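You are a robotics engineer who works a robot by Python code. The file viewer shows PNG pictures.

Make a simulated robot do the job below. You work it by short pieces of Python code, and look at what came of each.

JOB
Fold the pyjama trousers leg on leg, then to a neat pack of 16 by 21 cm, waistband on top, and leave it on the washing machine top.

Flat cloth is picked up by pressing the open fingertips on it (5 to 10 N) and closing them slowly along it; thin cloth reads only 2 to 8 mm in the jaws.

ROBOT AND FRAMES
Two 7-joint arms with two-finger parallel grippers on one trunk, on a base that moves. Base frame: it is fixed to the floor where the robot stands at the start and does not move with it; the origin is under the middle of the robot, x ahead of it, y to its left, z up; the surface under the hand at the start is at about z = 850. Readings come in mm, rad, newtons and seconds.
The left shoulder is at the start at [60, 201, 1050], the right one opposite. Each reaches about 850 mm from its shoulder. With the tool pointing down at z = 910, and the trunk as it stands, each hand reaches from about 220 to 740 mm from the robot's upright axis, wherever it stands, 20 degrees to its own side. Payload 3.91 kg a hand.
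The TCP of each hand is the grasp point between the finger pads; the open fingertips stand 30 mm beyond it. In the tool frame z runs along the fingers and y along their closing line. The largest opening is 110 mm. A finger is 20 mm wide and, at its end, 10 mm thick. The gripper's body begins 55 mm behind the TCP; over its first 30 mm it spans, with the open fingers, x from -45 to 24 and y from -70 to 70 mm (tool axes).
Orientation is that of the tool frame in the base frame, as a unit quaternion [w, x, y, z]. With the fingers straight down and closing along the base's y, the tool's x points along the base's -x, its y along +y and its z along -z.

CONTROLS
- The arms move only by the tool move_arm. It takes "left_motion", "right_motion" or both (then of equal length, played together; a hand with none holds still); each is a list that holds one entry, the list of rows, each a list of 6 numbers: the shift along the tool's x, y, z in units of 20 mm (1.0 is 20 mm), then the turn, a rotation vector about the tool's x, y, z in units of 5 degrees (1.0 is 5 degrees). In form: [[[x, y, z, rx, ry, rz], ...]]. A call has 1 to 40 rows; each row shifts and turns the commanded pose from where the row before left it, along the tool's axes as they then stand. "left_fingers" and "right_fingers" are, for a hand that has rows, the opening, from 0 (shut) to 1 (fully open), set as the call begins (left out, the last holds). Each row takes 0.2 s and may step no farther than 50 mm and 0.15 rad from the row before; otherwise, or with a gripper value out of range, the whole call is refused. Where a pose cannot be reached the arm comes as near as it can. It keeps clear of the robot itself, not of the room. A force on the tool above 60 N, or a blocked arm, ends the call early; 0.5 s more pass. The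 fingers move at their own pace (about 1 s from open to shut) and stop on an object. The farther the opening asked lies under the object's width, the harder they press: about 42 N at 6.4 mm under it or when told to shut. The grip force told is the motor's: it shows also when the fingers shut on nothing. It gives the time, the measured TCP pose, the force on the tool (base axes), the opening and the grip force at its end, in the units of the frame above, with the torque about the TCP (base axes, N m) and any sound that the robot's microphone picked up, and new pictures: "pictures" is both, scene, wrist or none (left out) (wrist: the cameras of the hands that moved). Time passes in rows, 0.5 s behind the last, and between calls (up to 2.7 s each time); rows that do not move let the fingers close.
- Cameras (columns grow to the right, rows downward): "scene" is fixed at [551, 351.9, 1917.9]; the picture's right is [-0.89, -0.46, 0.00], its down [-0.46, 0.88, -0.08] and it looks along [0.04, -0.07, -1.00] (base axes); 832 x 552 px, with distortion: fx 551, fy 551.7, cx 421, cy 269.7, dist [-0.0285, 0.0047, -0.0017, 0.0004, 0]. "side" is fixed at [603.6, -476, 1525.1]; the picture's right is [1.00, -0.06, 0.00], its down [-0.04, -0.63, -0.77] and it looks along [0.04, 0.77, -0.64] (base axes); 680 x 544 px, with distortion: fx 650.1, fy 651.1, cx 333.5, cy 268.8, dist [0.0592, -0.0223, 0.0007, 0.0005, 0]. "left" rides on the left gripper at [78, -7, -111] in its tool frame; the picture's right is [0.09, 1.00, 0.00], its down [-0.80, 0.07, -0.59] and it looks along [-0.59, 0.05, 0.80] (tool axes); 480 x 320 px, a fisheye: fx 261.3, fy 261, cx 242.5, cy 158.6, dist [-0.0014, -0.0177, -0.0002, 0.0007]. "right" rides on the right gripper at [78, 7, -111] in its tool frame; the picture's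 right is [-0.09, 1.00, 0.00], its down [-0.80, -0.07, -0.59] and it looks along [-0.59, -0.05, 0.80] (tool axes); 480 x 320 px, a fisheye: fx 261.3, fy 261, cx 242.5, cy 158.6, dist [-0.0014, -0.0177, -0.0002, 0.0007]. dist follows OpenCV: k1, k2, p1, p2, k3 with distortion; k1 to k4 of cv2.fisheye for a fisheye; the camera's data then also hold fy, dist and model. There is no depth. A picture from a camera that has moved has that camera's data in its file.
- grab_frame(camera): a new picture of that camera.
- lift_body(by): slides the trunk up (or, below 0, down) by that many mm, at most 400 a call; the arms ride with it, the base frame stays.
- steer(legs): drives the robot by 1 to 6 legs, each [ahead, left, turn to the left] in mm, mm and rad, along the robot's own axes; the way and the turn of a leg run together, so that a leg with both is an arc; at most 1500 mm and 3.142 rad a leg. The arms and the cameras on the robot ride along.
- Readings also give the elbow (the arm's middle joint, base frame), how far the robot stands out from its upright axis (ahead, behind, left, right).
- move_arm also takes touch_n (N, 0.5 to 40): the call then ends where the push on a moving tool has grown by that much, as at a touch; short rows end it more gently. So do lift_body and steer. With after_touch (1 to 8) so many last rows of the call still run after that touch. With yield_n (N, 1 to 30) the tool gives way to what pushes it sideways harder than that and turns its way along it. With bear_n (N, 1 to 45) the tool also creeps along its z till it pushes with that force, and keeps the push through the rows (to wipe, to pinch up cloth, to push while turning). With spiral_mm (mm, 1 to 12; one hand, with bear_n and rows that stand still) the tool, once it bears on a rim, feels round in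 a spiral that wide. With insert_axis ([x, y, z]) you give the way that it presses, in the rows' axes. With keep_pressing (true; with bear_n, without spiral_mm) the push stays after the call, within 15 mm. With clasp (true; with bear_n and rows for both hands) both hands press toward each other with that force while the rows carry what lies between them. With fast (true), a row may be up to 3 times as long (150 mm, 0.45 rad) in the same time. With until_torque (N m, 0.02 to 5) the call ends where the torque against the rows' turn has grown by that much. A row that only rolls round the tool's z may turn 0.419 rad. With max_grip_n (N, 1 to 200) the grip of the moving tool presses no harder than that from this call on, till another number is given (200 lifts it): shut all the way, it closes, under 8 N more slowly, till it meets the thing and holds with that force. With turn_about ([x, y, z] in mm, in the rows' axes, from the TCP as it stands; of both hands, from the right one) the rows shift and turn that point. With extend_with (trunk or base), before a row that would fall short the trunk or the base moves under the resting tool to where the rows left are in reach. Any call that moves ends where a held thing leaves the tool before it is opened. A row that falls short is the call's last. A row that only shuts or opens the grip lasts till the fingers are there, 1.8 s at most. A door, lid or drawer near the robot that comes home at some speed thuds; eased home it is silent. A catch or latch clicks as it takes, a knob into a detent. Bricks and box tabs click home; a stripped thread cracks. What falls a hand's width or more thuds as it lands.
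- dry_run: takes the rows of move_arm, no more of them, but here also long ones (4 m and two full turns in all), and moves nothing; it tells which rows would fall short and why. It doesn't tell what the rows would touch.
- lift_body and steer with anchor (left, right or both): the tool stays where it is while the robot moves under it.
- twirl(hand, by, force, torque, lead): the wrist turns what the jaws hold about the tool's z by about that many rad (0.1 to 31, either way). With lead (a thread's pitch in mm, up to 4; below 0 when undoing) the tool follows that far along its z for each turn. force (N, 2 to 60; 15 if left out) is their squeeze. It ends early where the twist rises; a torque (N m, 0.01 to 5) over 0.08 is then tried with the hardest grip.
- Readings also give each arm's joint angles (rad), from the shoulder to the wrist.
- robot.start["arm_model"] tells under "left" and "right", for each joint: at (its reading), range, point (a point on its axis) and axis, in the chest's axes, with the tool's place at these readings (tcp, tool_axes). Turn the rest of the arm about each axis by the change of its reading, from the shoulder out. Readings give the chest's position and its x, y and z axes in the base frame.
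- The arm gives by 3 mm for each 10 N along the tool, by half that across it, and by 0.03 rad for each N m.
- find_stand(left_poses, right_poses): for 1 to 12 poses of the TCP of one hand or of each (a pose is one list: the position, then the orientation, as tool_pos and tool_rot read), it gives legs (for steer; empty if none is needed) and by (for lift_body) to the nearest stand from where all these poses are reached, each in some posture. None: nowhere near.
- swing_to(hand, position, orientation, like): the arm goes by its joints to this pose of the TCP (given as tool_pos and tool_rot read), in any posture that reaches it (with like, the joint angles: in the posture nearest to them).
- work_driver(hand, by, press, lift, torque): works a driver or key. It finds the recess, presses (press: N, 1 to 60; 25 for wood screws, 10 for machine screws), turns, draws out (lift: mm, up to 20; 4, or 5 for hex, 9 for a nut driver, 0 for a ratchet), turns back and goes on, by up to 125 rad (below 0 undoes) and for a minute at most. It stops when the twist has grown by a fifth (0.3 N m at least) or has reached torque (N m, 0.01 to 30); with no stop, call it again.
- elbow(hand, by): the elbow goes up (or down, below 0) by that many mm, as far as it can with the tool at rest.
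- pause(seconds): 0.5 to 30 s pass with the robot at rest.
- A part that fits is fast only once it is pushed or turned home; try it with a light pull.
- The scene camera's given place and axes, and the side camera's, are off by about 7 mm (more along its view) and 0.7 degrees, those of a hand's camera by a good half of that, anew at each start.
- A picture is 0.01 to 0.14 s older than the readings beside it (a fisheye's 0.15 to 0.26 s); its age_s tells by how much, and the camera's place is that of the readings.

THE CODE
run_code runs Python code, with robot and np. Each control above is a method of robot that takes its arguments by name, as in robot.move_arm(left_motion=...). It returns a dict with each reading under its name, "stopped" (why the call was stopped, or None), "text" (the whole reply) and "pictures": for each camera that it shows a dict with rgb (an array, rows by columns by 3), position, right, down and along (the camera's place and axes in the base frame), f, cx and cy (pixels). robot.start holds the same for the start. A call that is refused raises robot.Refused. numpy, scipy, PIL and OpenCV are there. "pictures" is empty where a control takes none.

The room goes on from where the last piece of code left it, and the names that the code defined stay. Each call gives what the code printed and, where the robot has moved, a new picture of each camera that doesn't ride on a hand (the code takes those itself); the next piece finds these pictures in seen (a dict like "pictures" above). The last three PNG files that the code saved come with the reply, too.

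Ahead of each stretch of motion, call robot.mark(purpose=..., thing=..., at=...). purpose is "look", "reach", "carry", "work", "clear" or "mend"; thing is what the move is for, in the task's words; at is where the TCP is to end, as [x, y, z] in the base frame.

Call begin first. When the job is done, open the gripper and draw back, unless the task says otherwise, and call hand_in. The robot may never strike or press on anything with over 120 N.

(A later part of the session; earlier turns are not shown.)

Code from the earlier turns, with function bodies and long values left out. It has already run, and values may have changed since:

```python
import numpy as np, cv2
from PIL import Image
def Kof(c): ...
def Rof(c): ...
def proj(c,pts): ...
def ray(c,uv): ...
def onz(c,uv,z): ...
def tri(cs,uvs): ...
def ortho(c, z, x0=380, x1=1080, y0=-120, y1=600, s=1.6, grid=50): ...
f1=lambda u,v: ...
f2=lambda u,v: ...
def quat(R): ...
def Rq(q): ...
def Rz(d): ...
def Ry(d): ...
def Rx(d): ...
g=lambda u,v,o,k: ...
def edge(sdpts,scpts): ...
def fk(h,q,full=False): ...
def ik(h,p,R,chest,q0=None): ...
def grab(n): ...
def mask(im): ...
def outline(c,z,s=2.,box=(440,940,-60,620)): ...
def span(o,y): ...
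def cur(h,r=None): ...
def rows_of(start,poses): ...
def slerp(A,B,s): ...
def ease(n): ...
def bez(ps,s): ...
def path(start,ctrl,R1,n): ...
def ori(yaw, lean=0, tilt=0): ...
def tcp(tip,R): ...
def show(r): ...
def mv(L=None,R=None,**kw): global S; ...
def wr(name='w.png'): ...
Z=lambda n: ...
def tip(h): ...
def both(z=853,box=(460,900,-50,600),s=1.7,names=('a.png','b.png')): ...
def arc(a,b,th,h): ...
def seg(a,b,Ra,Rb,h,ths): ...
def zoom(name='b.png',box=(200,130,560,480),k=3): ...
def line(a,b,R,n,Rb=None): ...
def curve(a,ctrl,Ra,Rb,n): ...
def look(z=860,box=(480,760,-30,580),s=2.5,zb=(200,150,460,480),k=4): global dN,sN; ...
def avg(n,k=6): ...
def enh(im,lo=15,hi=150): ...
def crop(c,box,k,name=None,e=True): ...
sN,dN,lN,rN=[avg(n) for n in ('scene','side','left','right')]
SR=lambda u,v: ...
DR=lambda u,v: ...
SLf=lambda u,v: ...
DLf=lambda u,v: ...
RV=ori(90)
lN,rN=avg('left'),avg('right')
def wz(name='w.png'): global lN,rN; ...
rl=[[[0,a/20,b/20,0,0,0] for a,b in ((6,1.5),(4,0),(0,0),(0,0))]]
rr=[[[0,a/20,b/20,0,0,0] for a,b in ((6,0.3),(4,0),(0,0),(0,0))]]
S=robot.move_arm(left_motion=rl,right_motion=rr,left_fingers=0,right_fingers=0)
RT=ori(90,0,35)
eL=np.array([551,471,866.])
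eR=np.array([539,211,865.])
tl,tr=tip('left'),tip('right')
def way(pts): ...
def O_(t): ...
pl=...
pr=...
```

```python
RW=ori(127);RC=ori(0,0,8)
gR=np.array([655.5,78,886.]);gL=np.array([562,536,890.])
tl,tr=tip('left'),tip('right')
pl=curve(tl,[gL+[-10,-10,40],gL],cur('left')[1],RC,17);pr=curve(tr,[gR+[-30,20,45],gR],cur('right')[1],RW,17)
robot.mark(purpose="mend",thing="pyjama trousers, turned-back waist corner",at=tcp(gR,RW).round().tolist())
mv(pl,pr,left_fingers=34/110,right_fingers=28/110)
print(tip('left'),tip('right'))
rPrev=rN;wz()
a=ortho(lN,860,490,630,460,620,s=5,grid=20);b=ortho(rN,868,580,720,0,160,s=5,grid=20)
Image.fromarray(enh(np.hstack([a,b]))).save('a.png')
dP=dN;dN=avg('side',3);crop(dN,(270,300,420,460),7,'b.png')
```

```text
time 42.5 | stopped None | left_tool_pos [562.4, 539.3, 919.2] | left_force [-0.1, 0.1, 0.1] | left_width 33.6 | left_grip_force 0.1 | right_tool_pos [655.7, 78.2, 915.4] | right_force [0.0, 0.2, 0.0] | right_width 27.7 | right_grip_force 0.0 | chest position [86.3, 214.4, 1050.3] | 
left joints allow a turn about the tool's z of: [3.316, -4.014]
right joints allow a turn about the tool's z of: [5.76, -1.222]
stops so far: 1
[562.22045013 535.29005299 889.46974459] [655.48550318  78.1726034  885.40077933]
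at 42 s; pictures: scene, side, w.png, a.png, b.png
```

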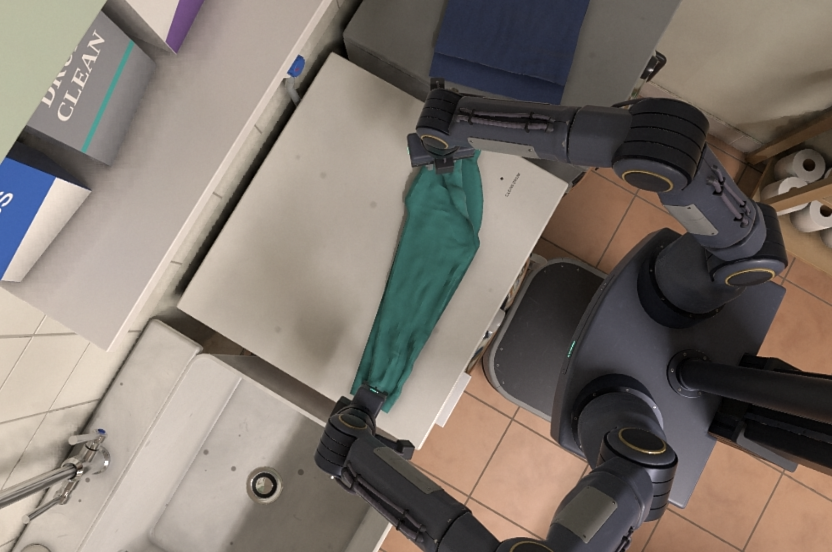

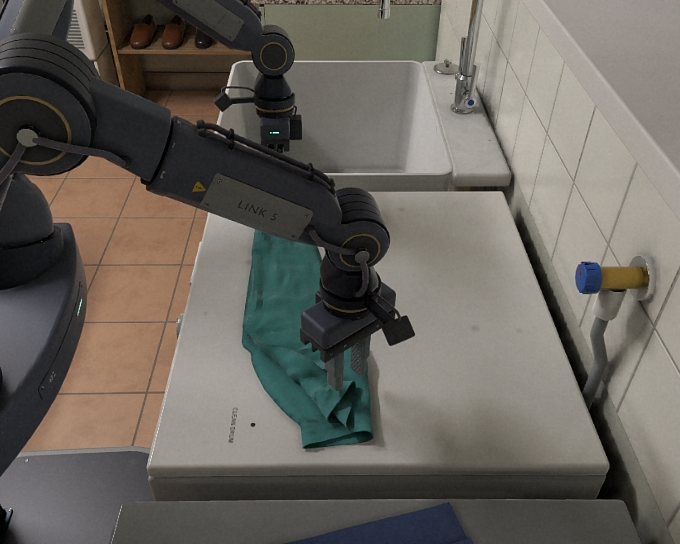

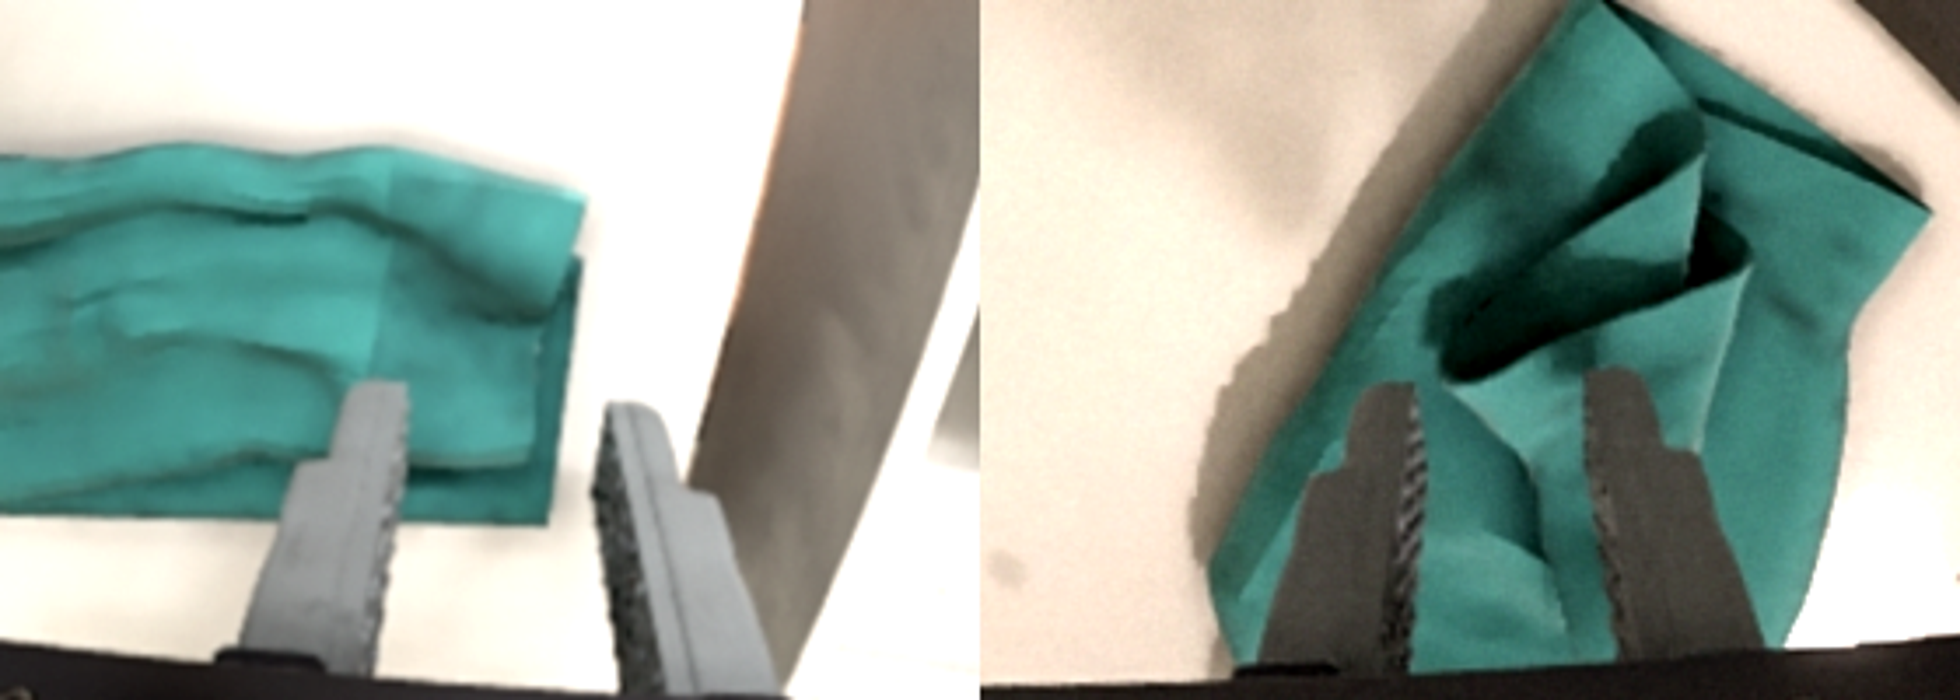

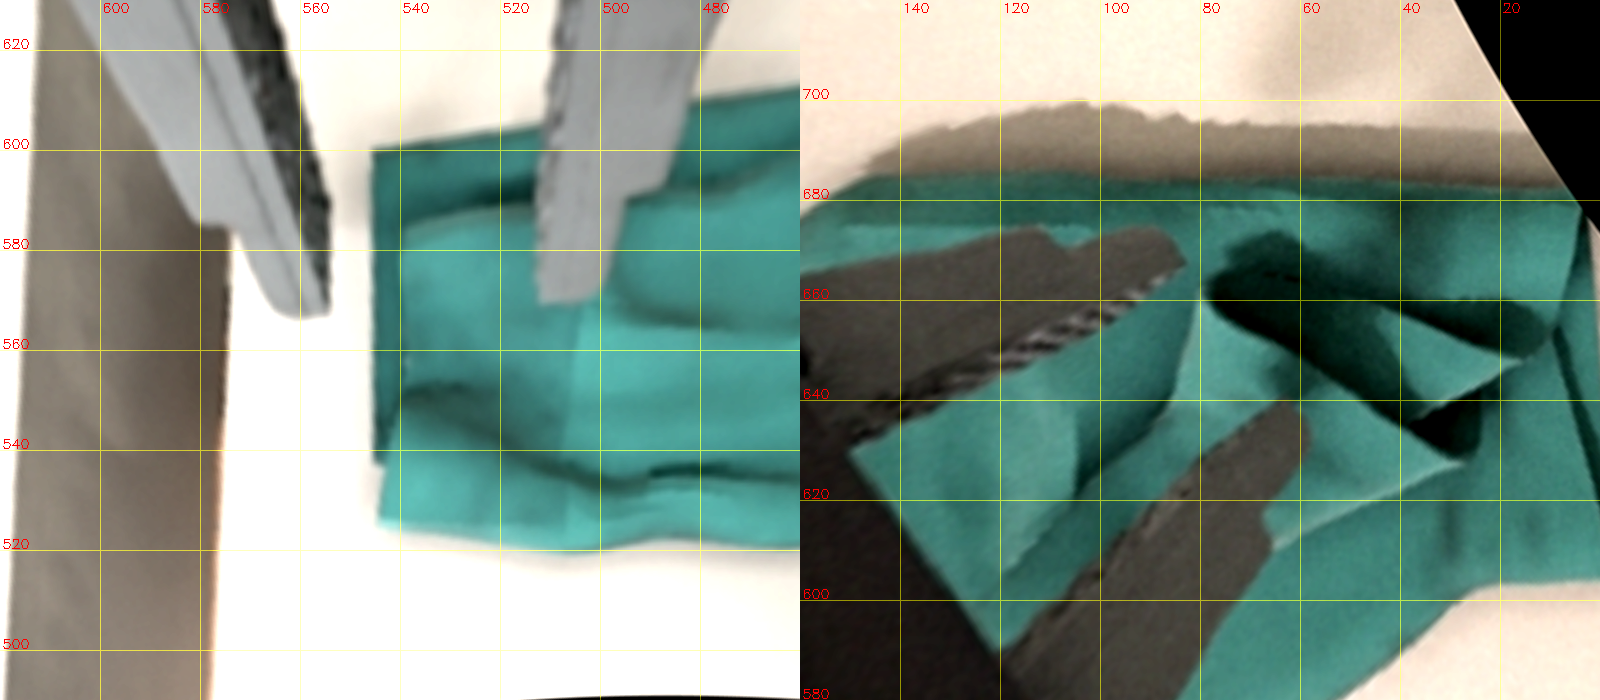

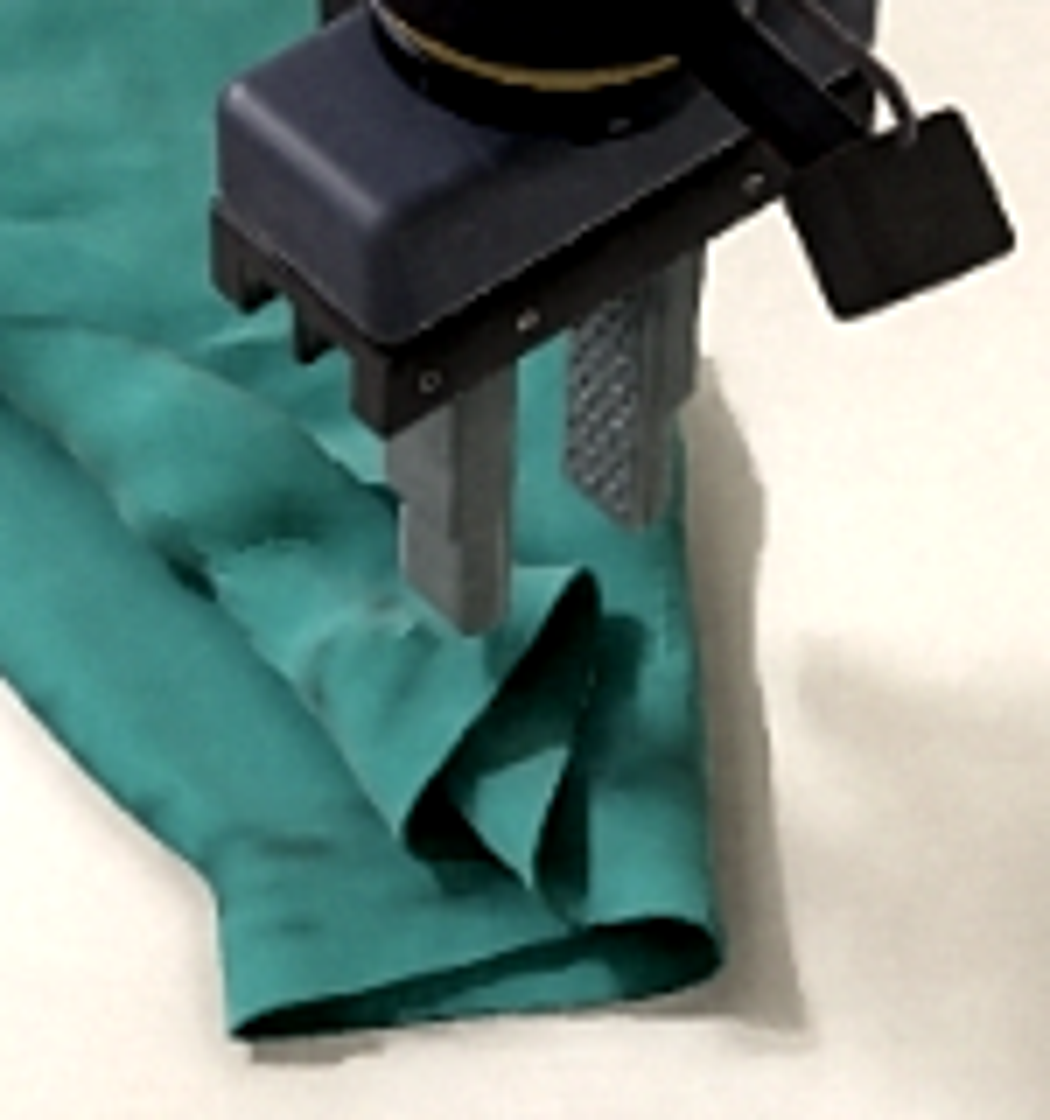

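```python
uvS=proj(sN,[[665.5,80.5,860]])[0];uvD=g(585,568,(270,300),7);uvR=g(1447-980,380,(100,0),3.5)
print(tri([sN,dN],[uvS,uvD]),tri([sN,rN],[uvS,uvR]),tri([dN,rN],[uvD,uvR]))
p,R=cur('right')
cs=[p+R@np.array([x,y,30]) for y in (-13.85,13.85) for x in (10,-10)]
print(np.round(cs,1));print((proj(dN,cs)-[270,300]+.5)*7);print((proj(rN,cs)-[100,0]+.5)*3.5+[980,0])
p,R=cur('left');cs=[p+R@np.array([x,y,30]) for y in (-16.8,16.8) for x in (10,-10)];print((proj(lN,cs)-[100,0]+.5)*3.5)
```

```text
(array([662.44182059,  84.13041808, 874.21464496]), [1.512423912842676, 1.5124239128429429]) (array([663.12532065,  80.90743839, 865.23925243]), [2.0234129675959487, 2.023412967595822]) (array([662.43126227,  75.43084292, 881.1115737 ]), [2.9734826825899545, 2.973482682589916])
[[672.6  78.6 885.3]
 [660.5  94.5 885.4]
 [650.5  61.8 885.5]
 [638.4  77.8 885.5]]
[[652.15271305 548.04318718]
 [579.60831412 484.90436435]
 [538.82678013 623.79158571]
 [466.68270935 558.5072113 ]]
[[1393.58904996  393.21453   ]
 [1408.19090355  489.97413652]
 [1553.43358698  380.67537533]
 [1558.30026925  478.96447521]]
[[406.55170796 375.09906757]
 [402.58308668 474.44452632]
 [602.15771867 391.05459007]
 [586.18678122 488.50918089]]
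at 42 s; pictures: none, as the robot has not moved
```

```python
gR=np.array([655.5,77,864.])
mv(R=line(tip('right'),gR,RW,4))
rr=[[[0,a/20,b/20,0,0,0] for a,b in ((6,1),(4,0.5),(0,0),(0,0))]]
wz('a.png')
S=robot.move_arm(right_motion=rr,right_fingers=0);show(S)
print(tip('right'))
wz();dN=avg('side',3);crop(dN,(270,300,420,460),7,'b.png')
```

```text
time 43.5 | stopped None | left_tool_pos [562.4, 539.5, 919.3] | left_force [-0.2, 0.2, 0.0] | left_width 33.6 | left_grip_force 0.1 | right_tool_pos [655.9, 76.6, 894.1] | right_force [-0.2, 0.2, 0.3] | right_width 27.7 | right_grip_force 0.1 | chest position [86.3, 214.4, 1050.7] | 
right joints allow a turn about the tool's z of: [5.76, -1.396]
stops so far: 1
time 44.8 | stopped None | left_tool_pos [562.3, 539.5, 919.4] | left_force [-0.1, 0.1, 0.1] | left_width 33.6 | left_grip_force 0.1 | right_tool_pos [647.8, 70.5, 892.8] | right_force [-0.2, -0.2, -0.1] | right_width 2.4 | right_grip_force 41.9 | chest position [86.1, 214.4, 1050.7] | 
right joints allow a turn about the tool's z of: [5.76, -1.396]
stops so far: 1
[647.96126228  70.68745991 862.80101913]
at 45 s; pictures: scene, side, a.png, w.png, b.png
```

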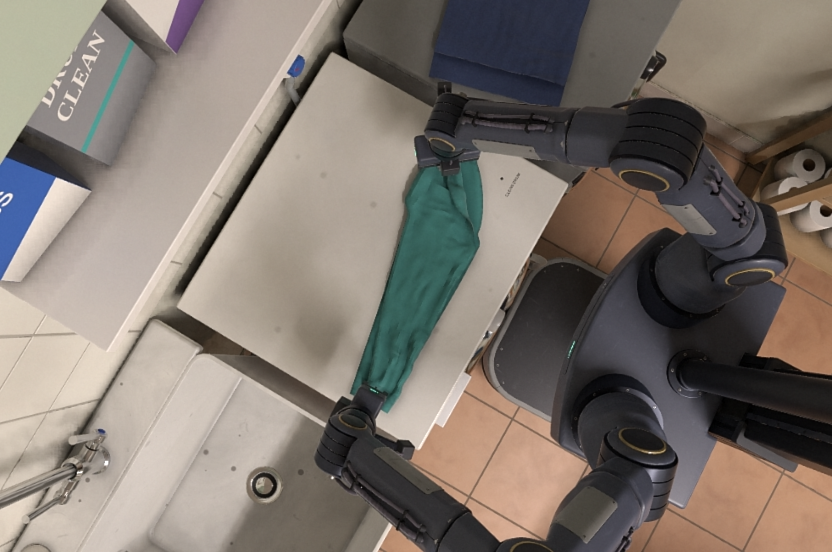

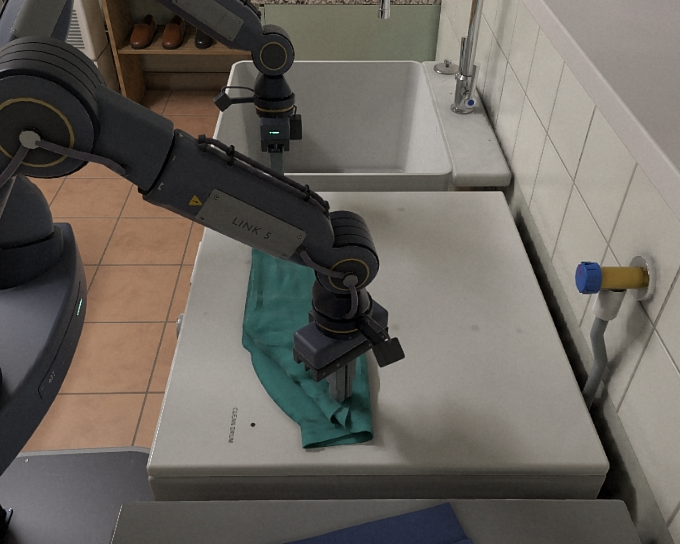

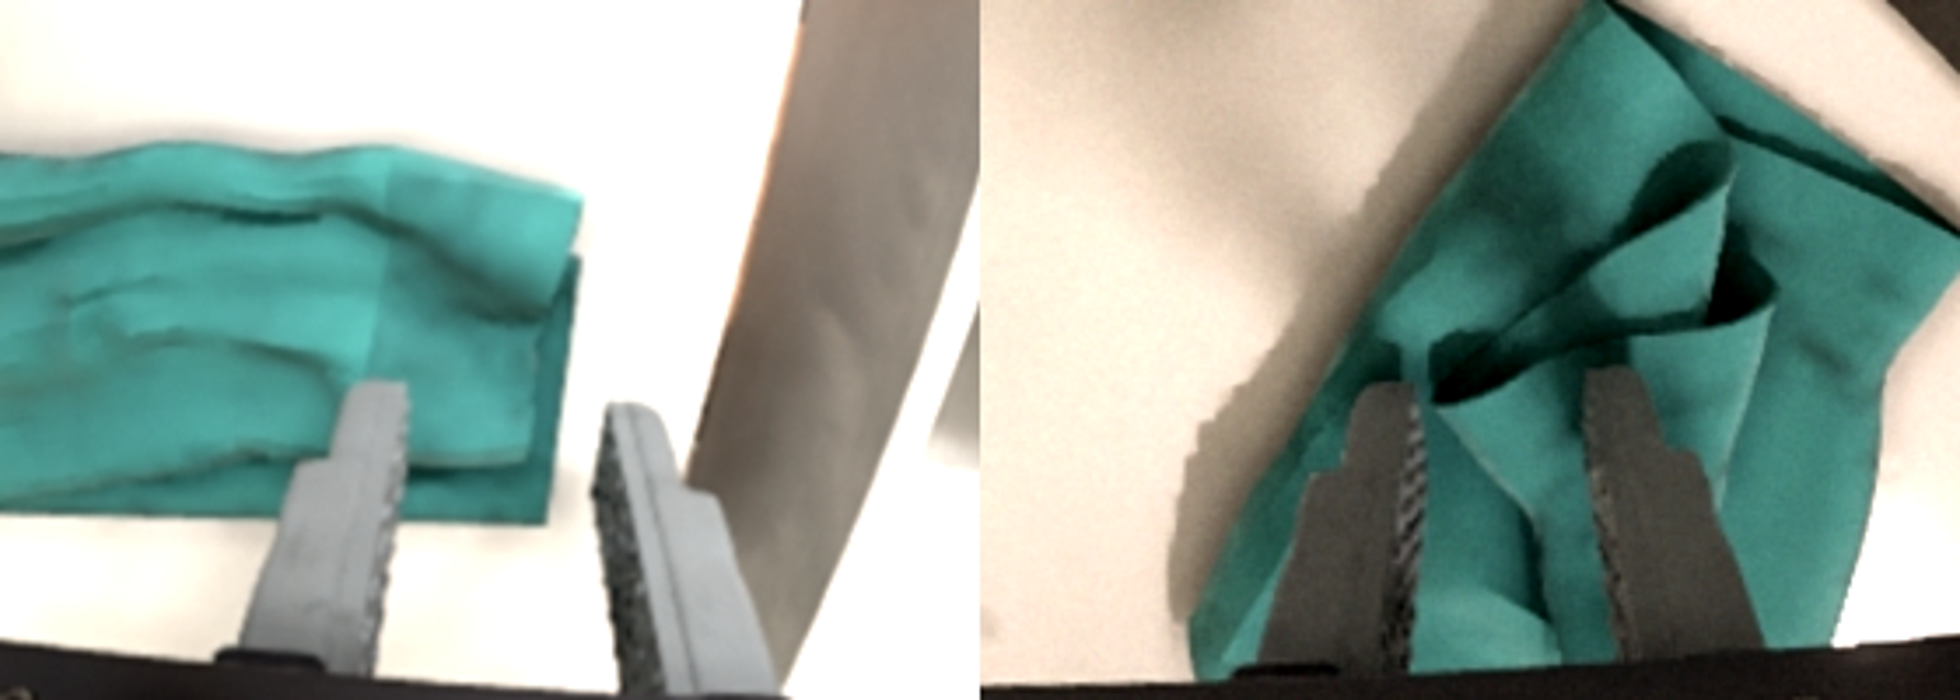

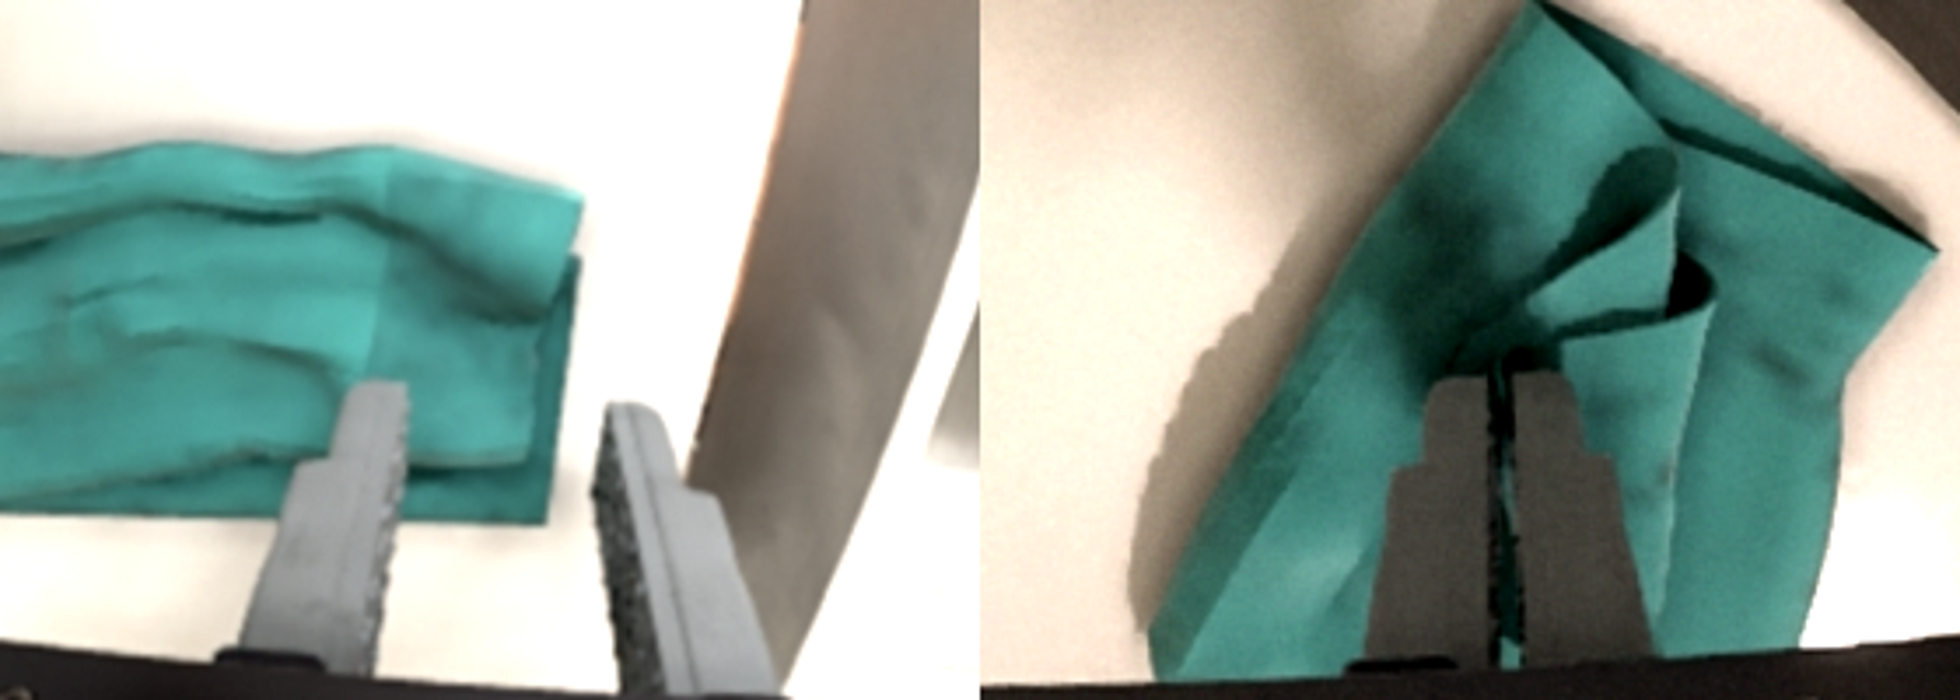

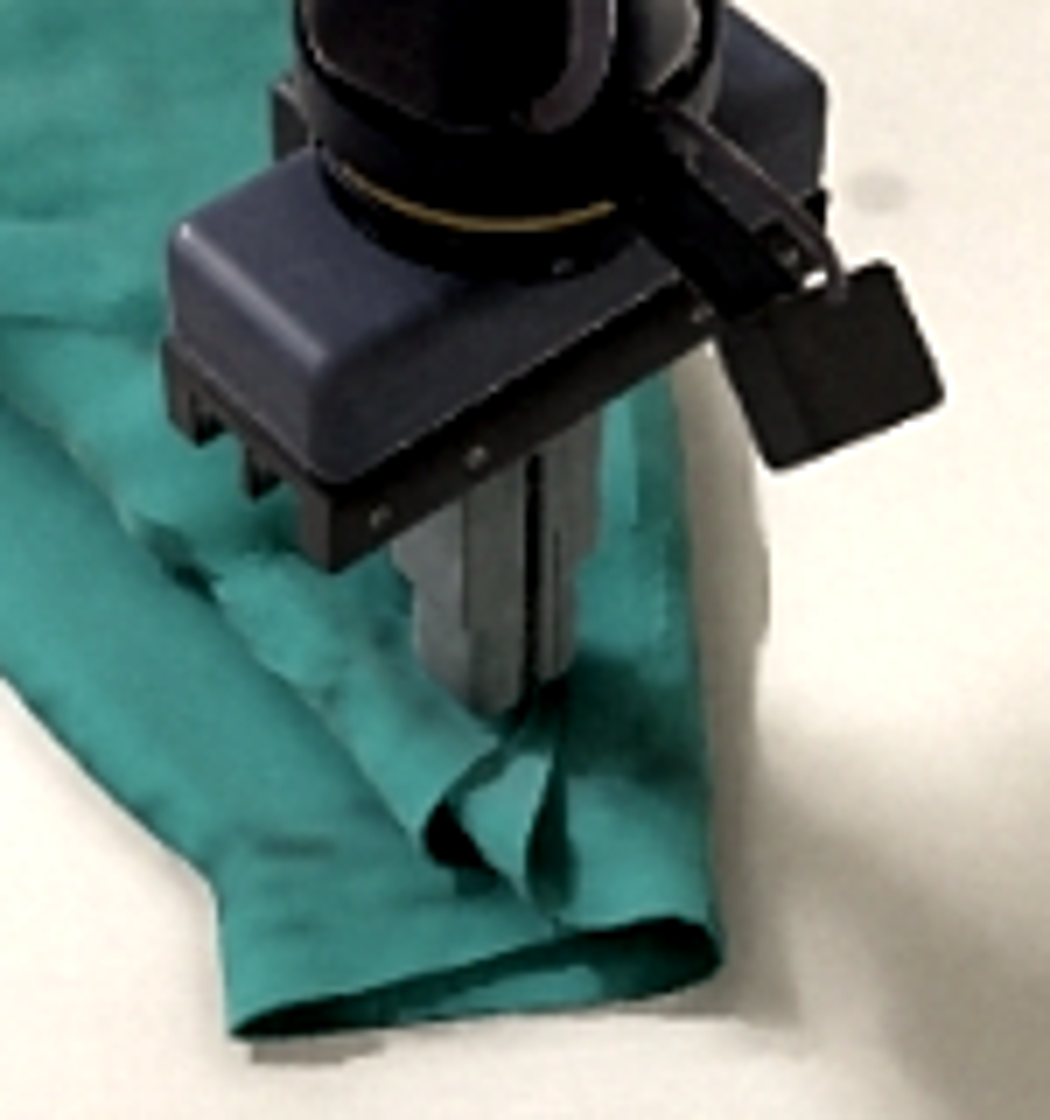

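```python
RW2=ori(127,0,25)
eR=np.array([604,16,865.])
robot.mark(purpose="mend",thing="pyjama trousers, open waist corner",at=tcp(eR,RW2).round().tolist())
mv(R=curve(tip('right'),[[643,64,905],[624,38,900],eR],RW,RW2,9));print(tip('right'))
look();wz()
```

```text
time 47.1 | stopped None | left_tool_pos [562.3, 539.1, 919.5] | left_force [-0.2, 0.2, 0.1] | left_width 33.6 | left_grip_force 0.1 | right_tool_pos [593.1, 8.1, 893.0] | right_force [-0.3, 0.3, -0.5] | right_width 2.4 | right_grip_force 42.0 | chest position [85.9, 214.0, 1050.7] | 
right joints allow a turn about the tool's z of: [6.283, -1.571]
stops so far: 1
[603.09462622  15.58041873 865.72087277]
at 47 s; pictures: scene, side, c.png, b.png, w.png
```

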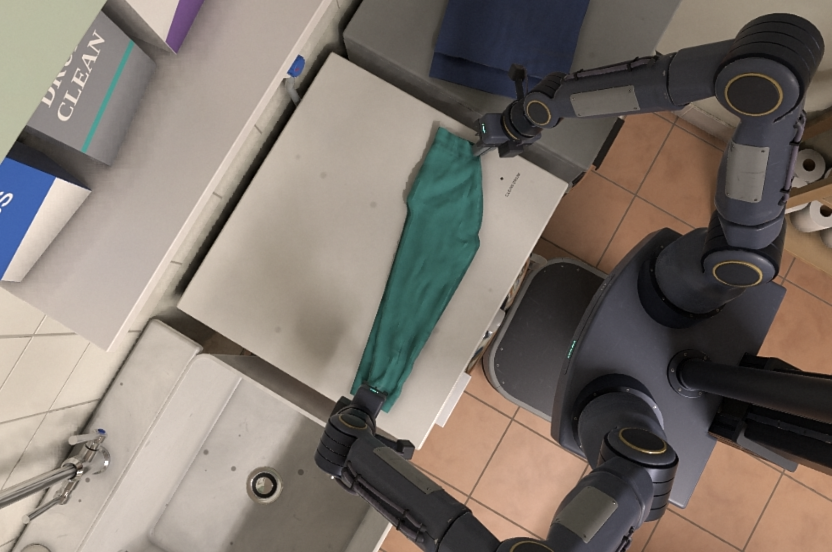

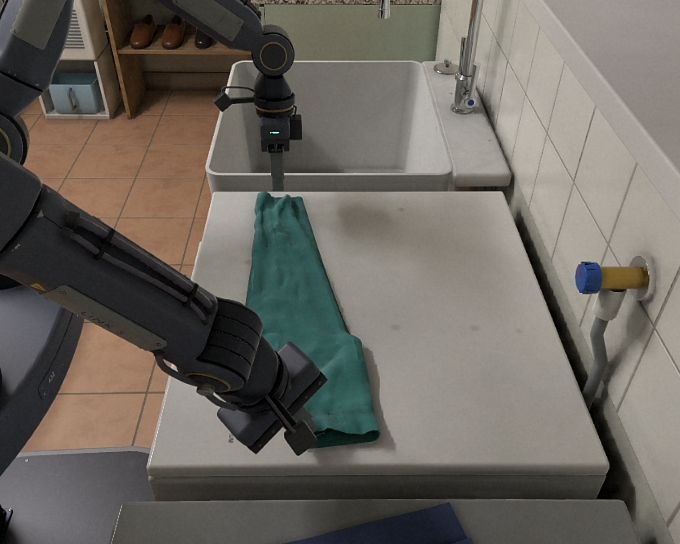

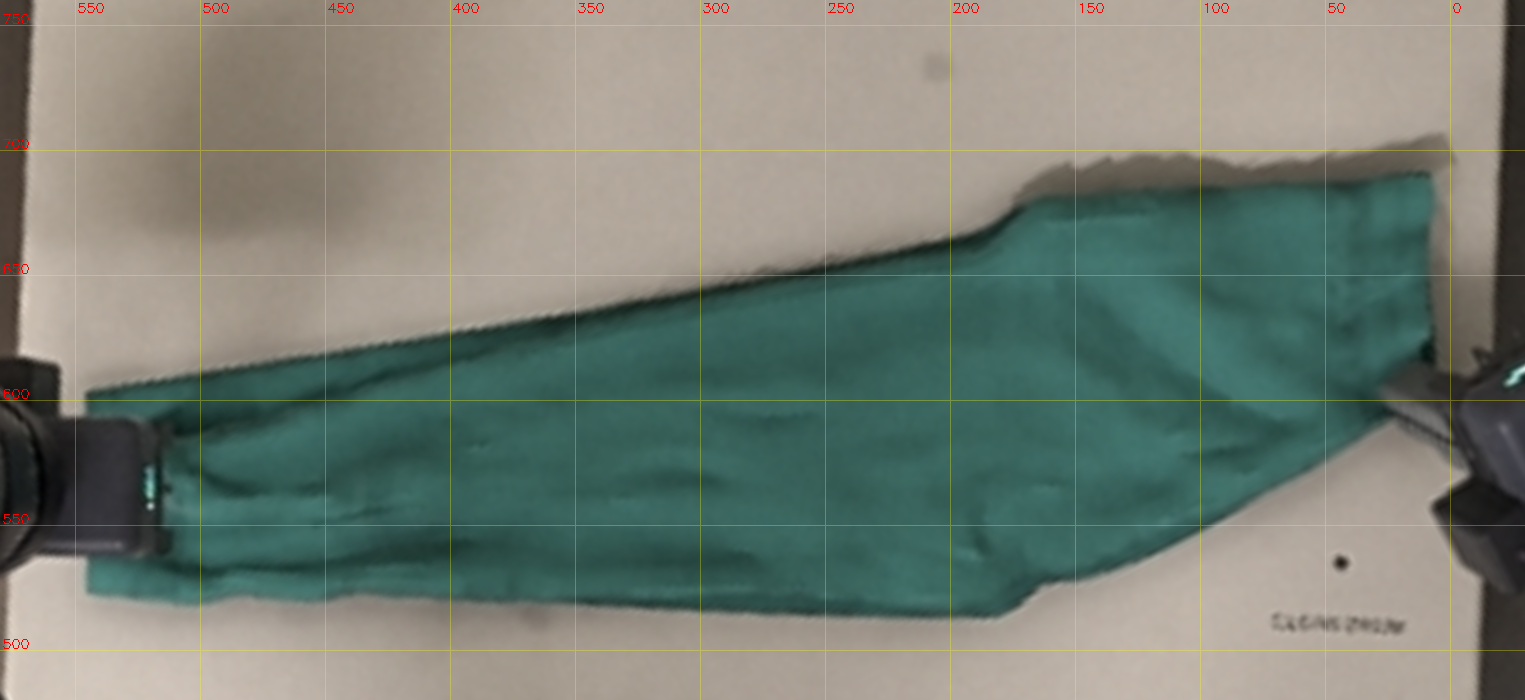

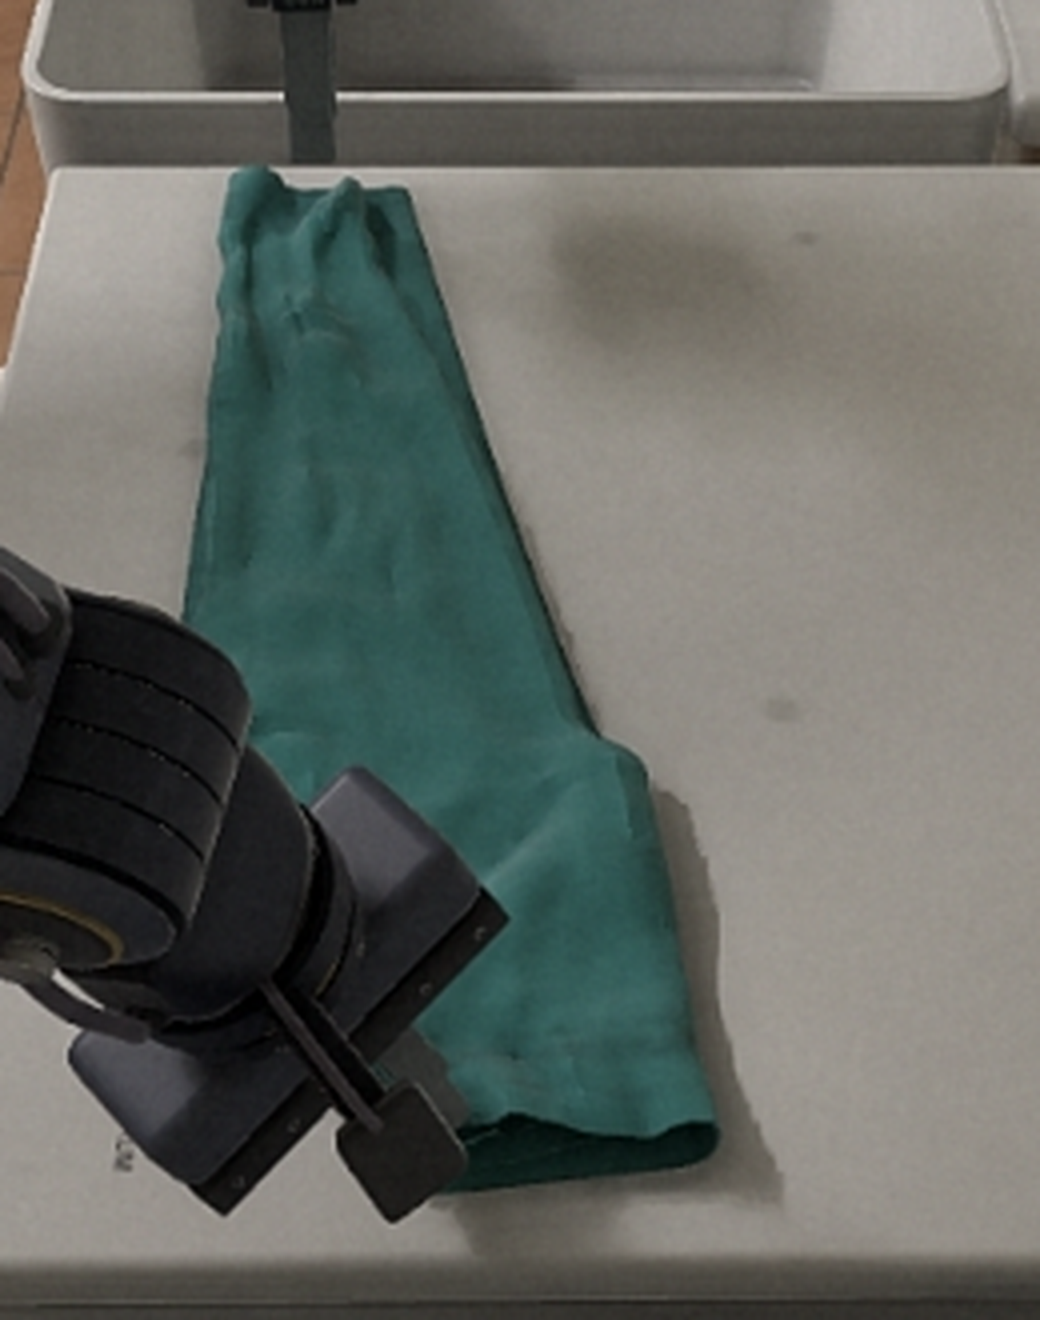

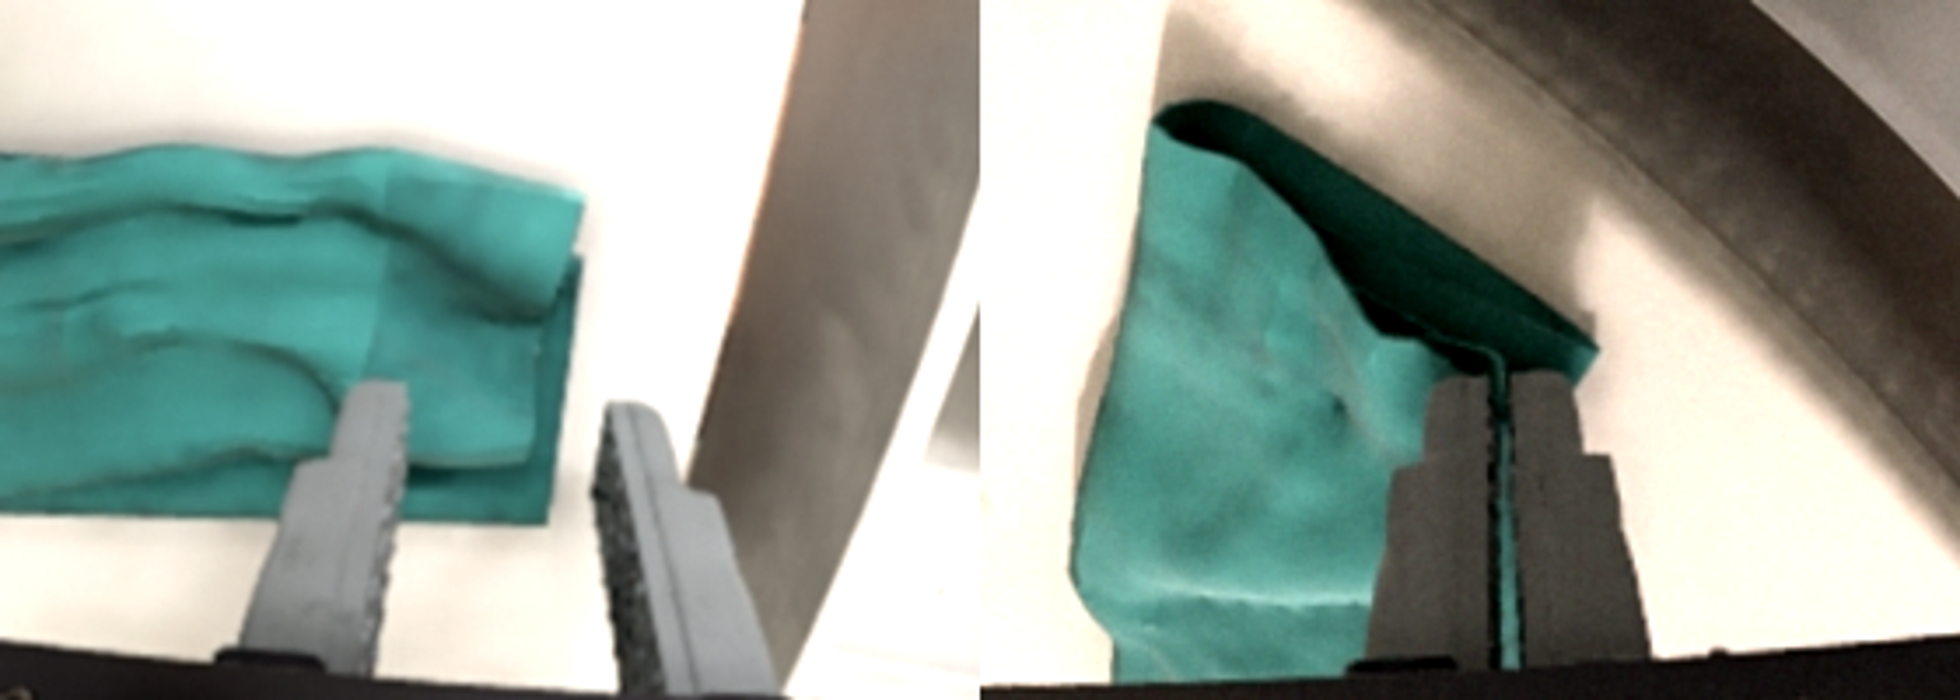

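```python
tr=tip('right');u=np.array([-.8,-.6,0])
W_=lambda t:ori(127,0,t)
RB=ori(180,0,5);RC=ori(0,0,5)
hB=np.array([642,14,905.])
pr=way([(tr+[0,0,1],W_(23)),(tr+2*u,W_(18)),(tr+8*u+[0,0,-3],W_(12)),(tr+17*u+[0,0,-4],W_(7)),(tr+26*u+[0,0,-3],W_(4))])
pr+=curve(tr+26*u+[0,0,-3],[tr+34*u+[0,0,35],hB+[-25,-15,12],hB],W_(4),RB,11)
gL=np.array([562,533,857.])
pl=line(tip('left'),gL,cur('left')[1],8,RC);pl+=[pl[-1]]*(len(pr)-len(pl))
print(robot.dry_run(right_motion=rows_of(cur('right'),pr))['text'])
robot.mark(purpose="reach",thing="pyjama trousers, both cuffs",at=tcp(gL,RC).round().tolist())
mv(pl,pr,right_fingers=0.15)
S=robot.move_arm(left_motion=Z(6),bear_n=6);show(S)
print(tip('left'),tip('right'),S['right_joint angles'])
wz()
```

```text
every row is in reach
time 50.8 | stopped None | left_tool_pos [561.8, 536.1, 886.9] | left_force [0.0, 0.0, 0.2] | left_width 33.6 | left_grip_force 0.1 | right_tool_pos [642.4, 11.2, 934.4] | right_force [-0.4, 0.2, -0.4] | right_width 16.4 | right_grip_force 0.0 | chest position [86.2, 214.1, 1050.4] | 
left joints allow a turn about the tool's z of: [3.316, -4.014]
right joints allow a turn about the tool's z of: [6.283, -0.175]
stops so far: 1
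time 52.3 | stopped None | left_tool_pos [562.1, 535.7, 882.4] | left_force [-0.7, 0.7, 5.0] | left_width 33.5 | left_grip_force 0.0 | right_tool_pos [642.3, 11.1, 934.3] | right_force [-0.4, 0.2, 0.1] | right_width 16.4 | right_grip_force 0.1 | chest position [85.8, 213.9, 1050.4] | 
left joints allow a turn about the tool's z of: [3.316, -4.014]
stops so far: 1
[562.28251343 533.00297709 852.52203561] [642.42252711  13.73739297 904.41640675] [-0.08, 0.74, -0.087, 1.368, -0.234, 1.044, -3.007]
at 52 s; pictures: scene, side, w.png
```

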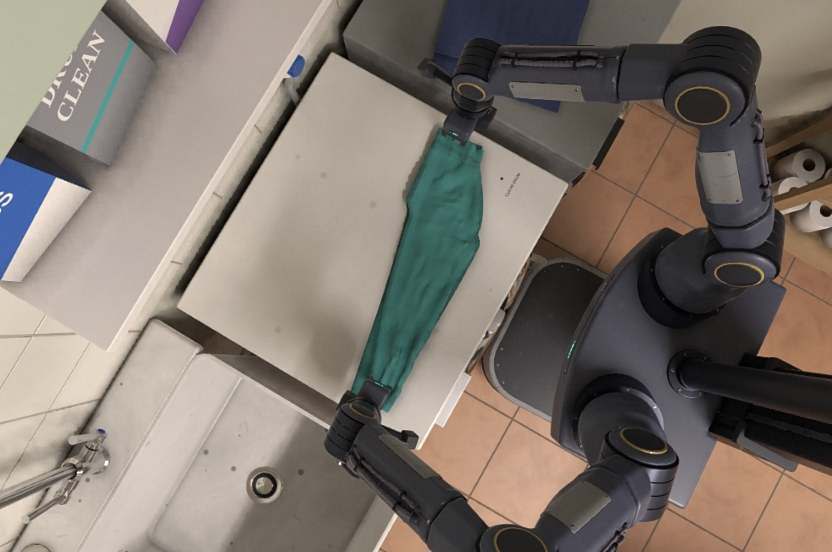

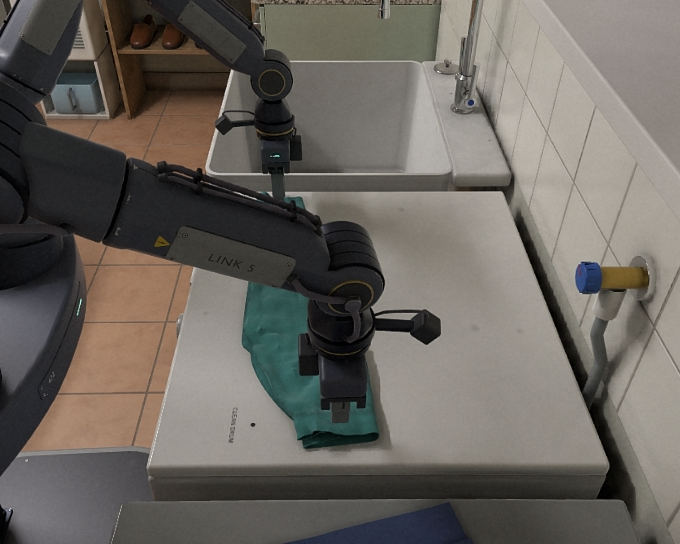

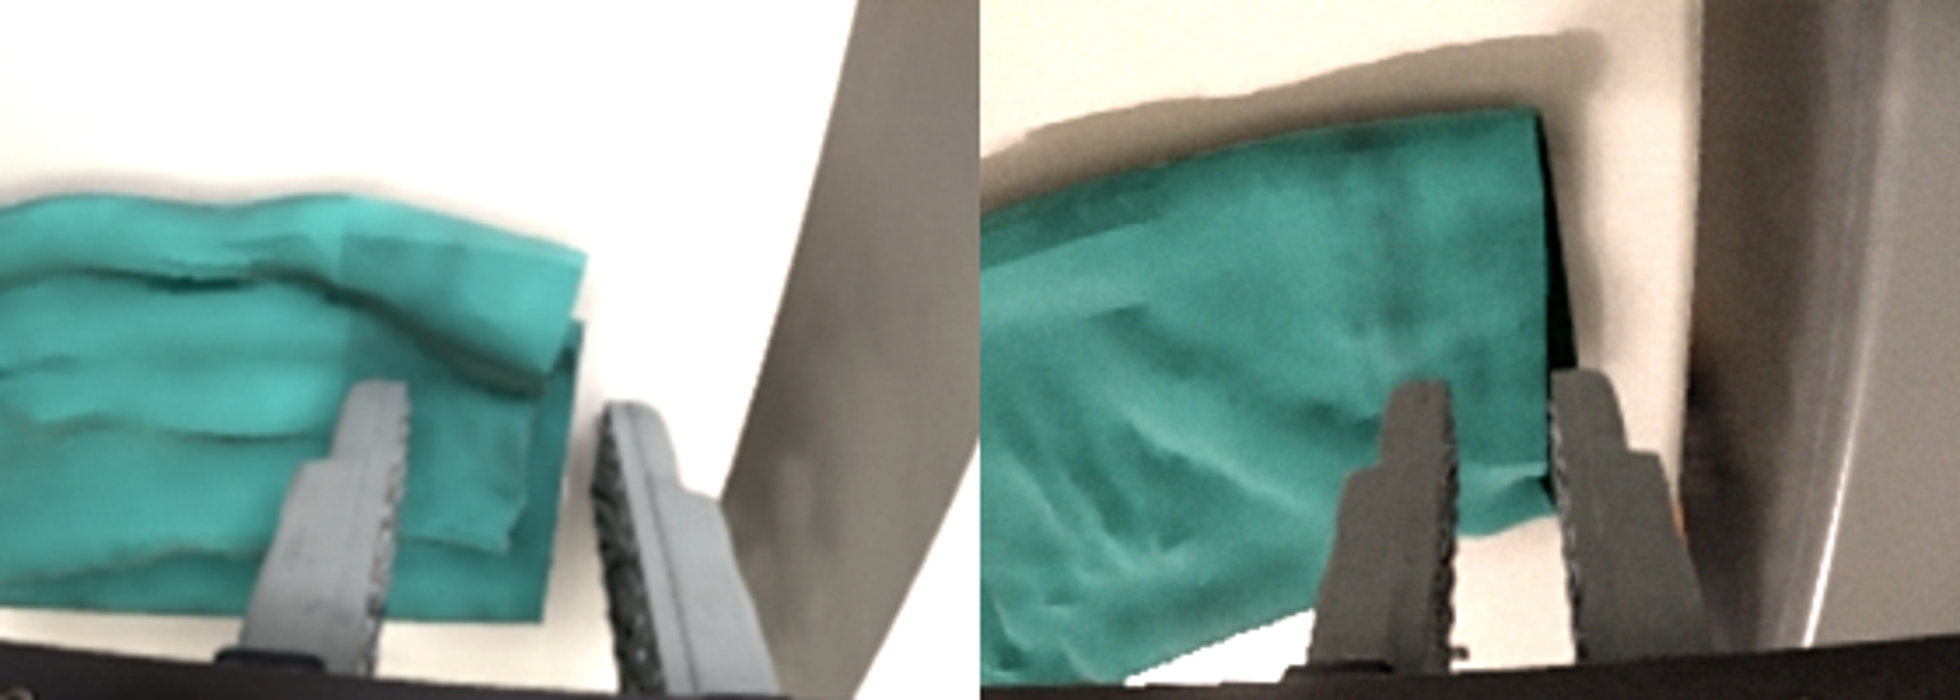

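```python
robot.mark(purpose="work",thing="pyjama trousers, pinch both cuffs",at=(cur('left')[0]+[0,-13,0]).round().tolist())
rl=[[[0,a/20,b/20,0,0,0] for a,b in ((-8,0.7),(-5,0.4),(0,0),(0,0),(0,0))]]
S=robot.move_arm(left_motion=rl,left_fingers=0,bear_n=6);show(S)
print(tip('left'));wz();look()
```

```text
time 53.8 | stopped None | left_tool_pos [562.9, 522.6, 883.1] | left_force [1.0, 0.7, 6.8] | left_width 3.9 | left_grip_force 36.0 | right_tool_pos [642.4, 11.0, 934.4] | right_force [-0.6, 0.2, -0.2] | right_width 16.4 | right_grip_force 0.1 | chest position [85.9, 213.9, 1050.4] | 
left joints allow a turn about the tool's z of: [3.491, -4.014]
stops so far: 1
[563.07976355 519.72378313 853.23873644]
at 54 s; pictures: scene, side, w.png, c.png, b.png
```

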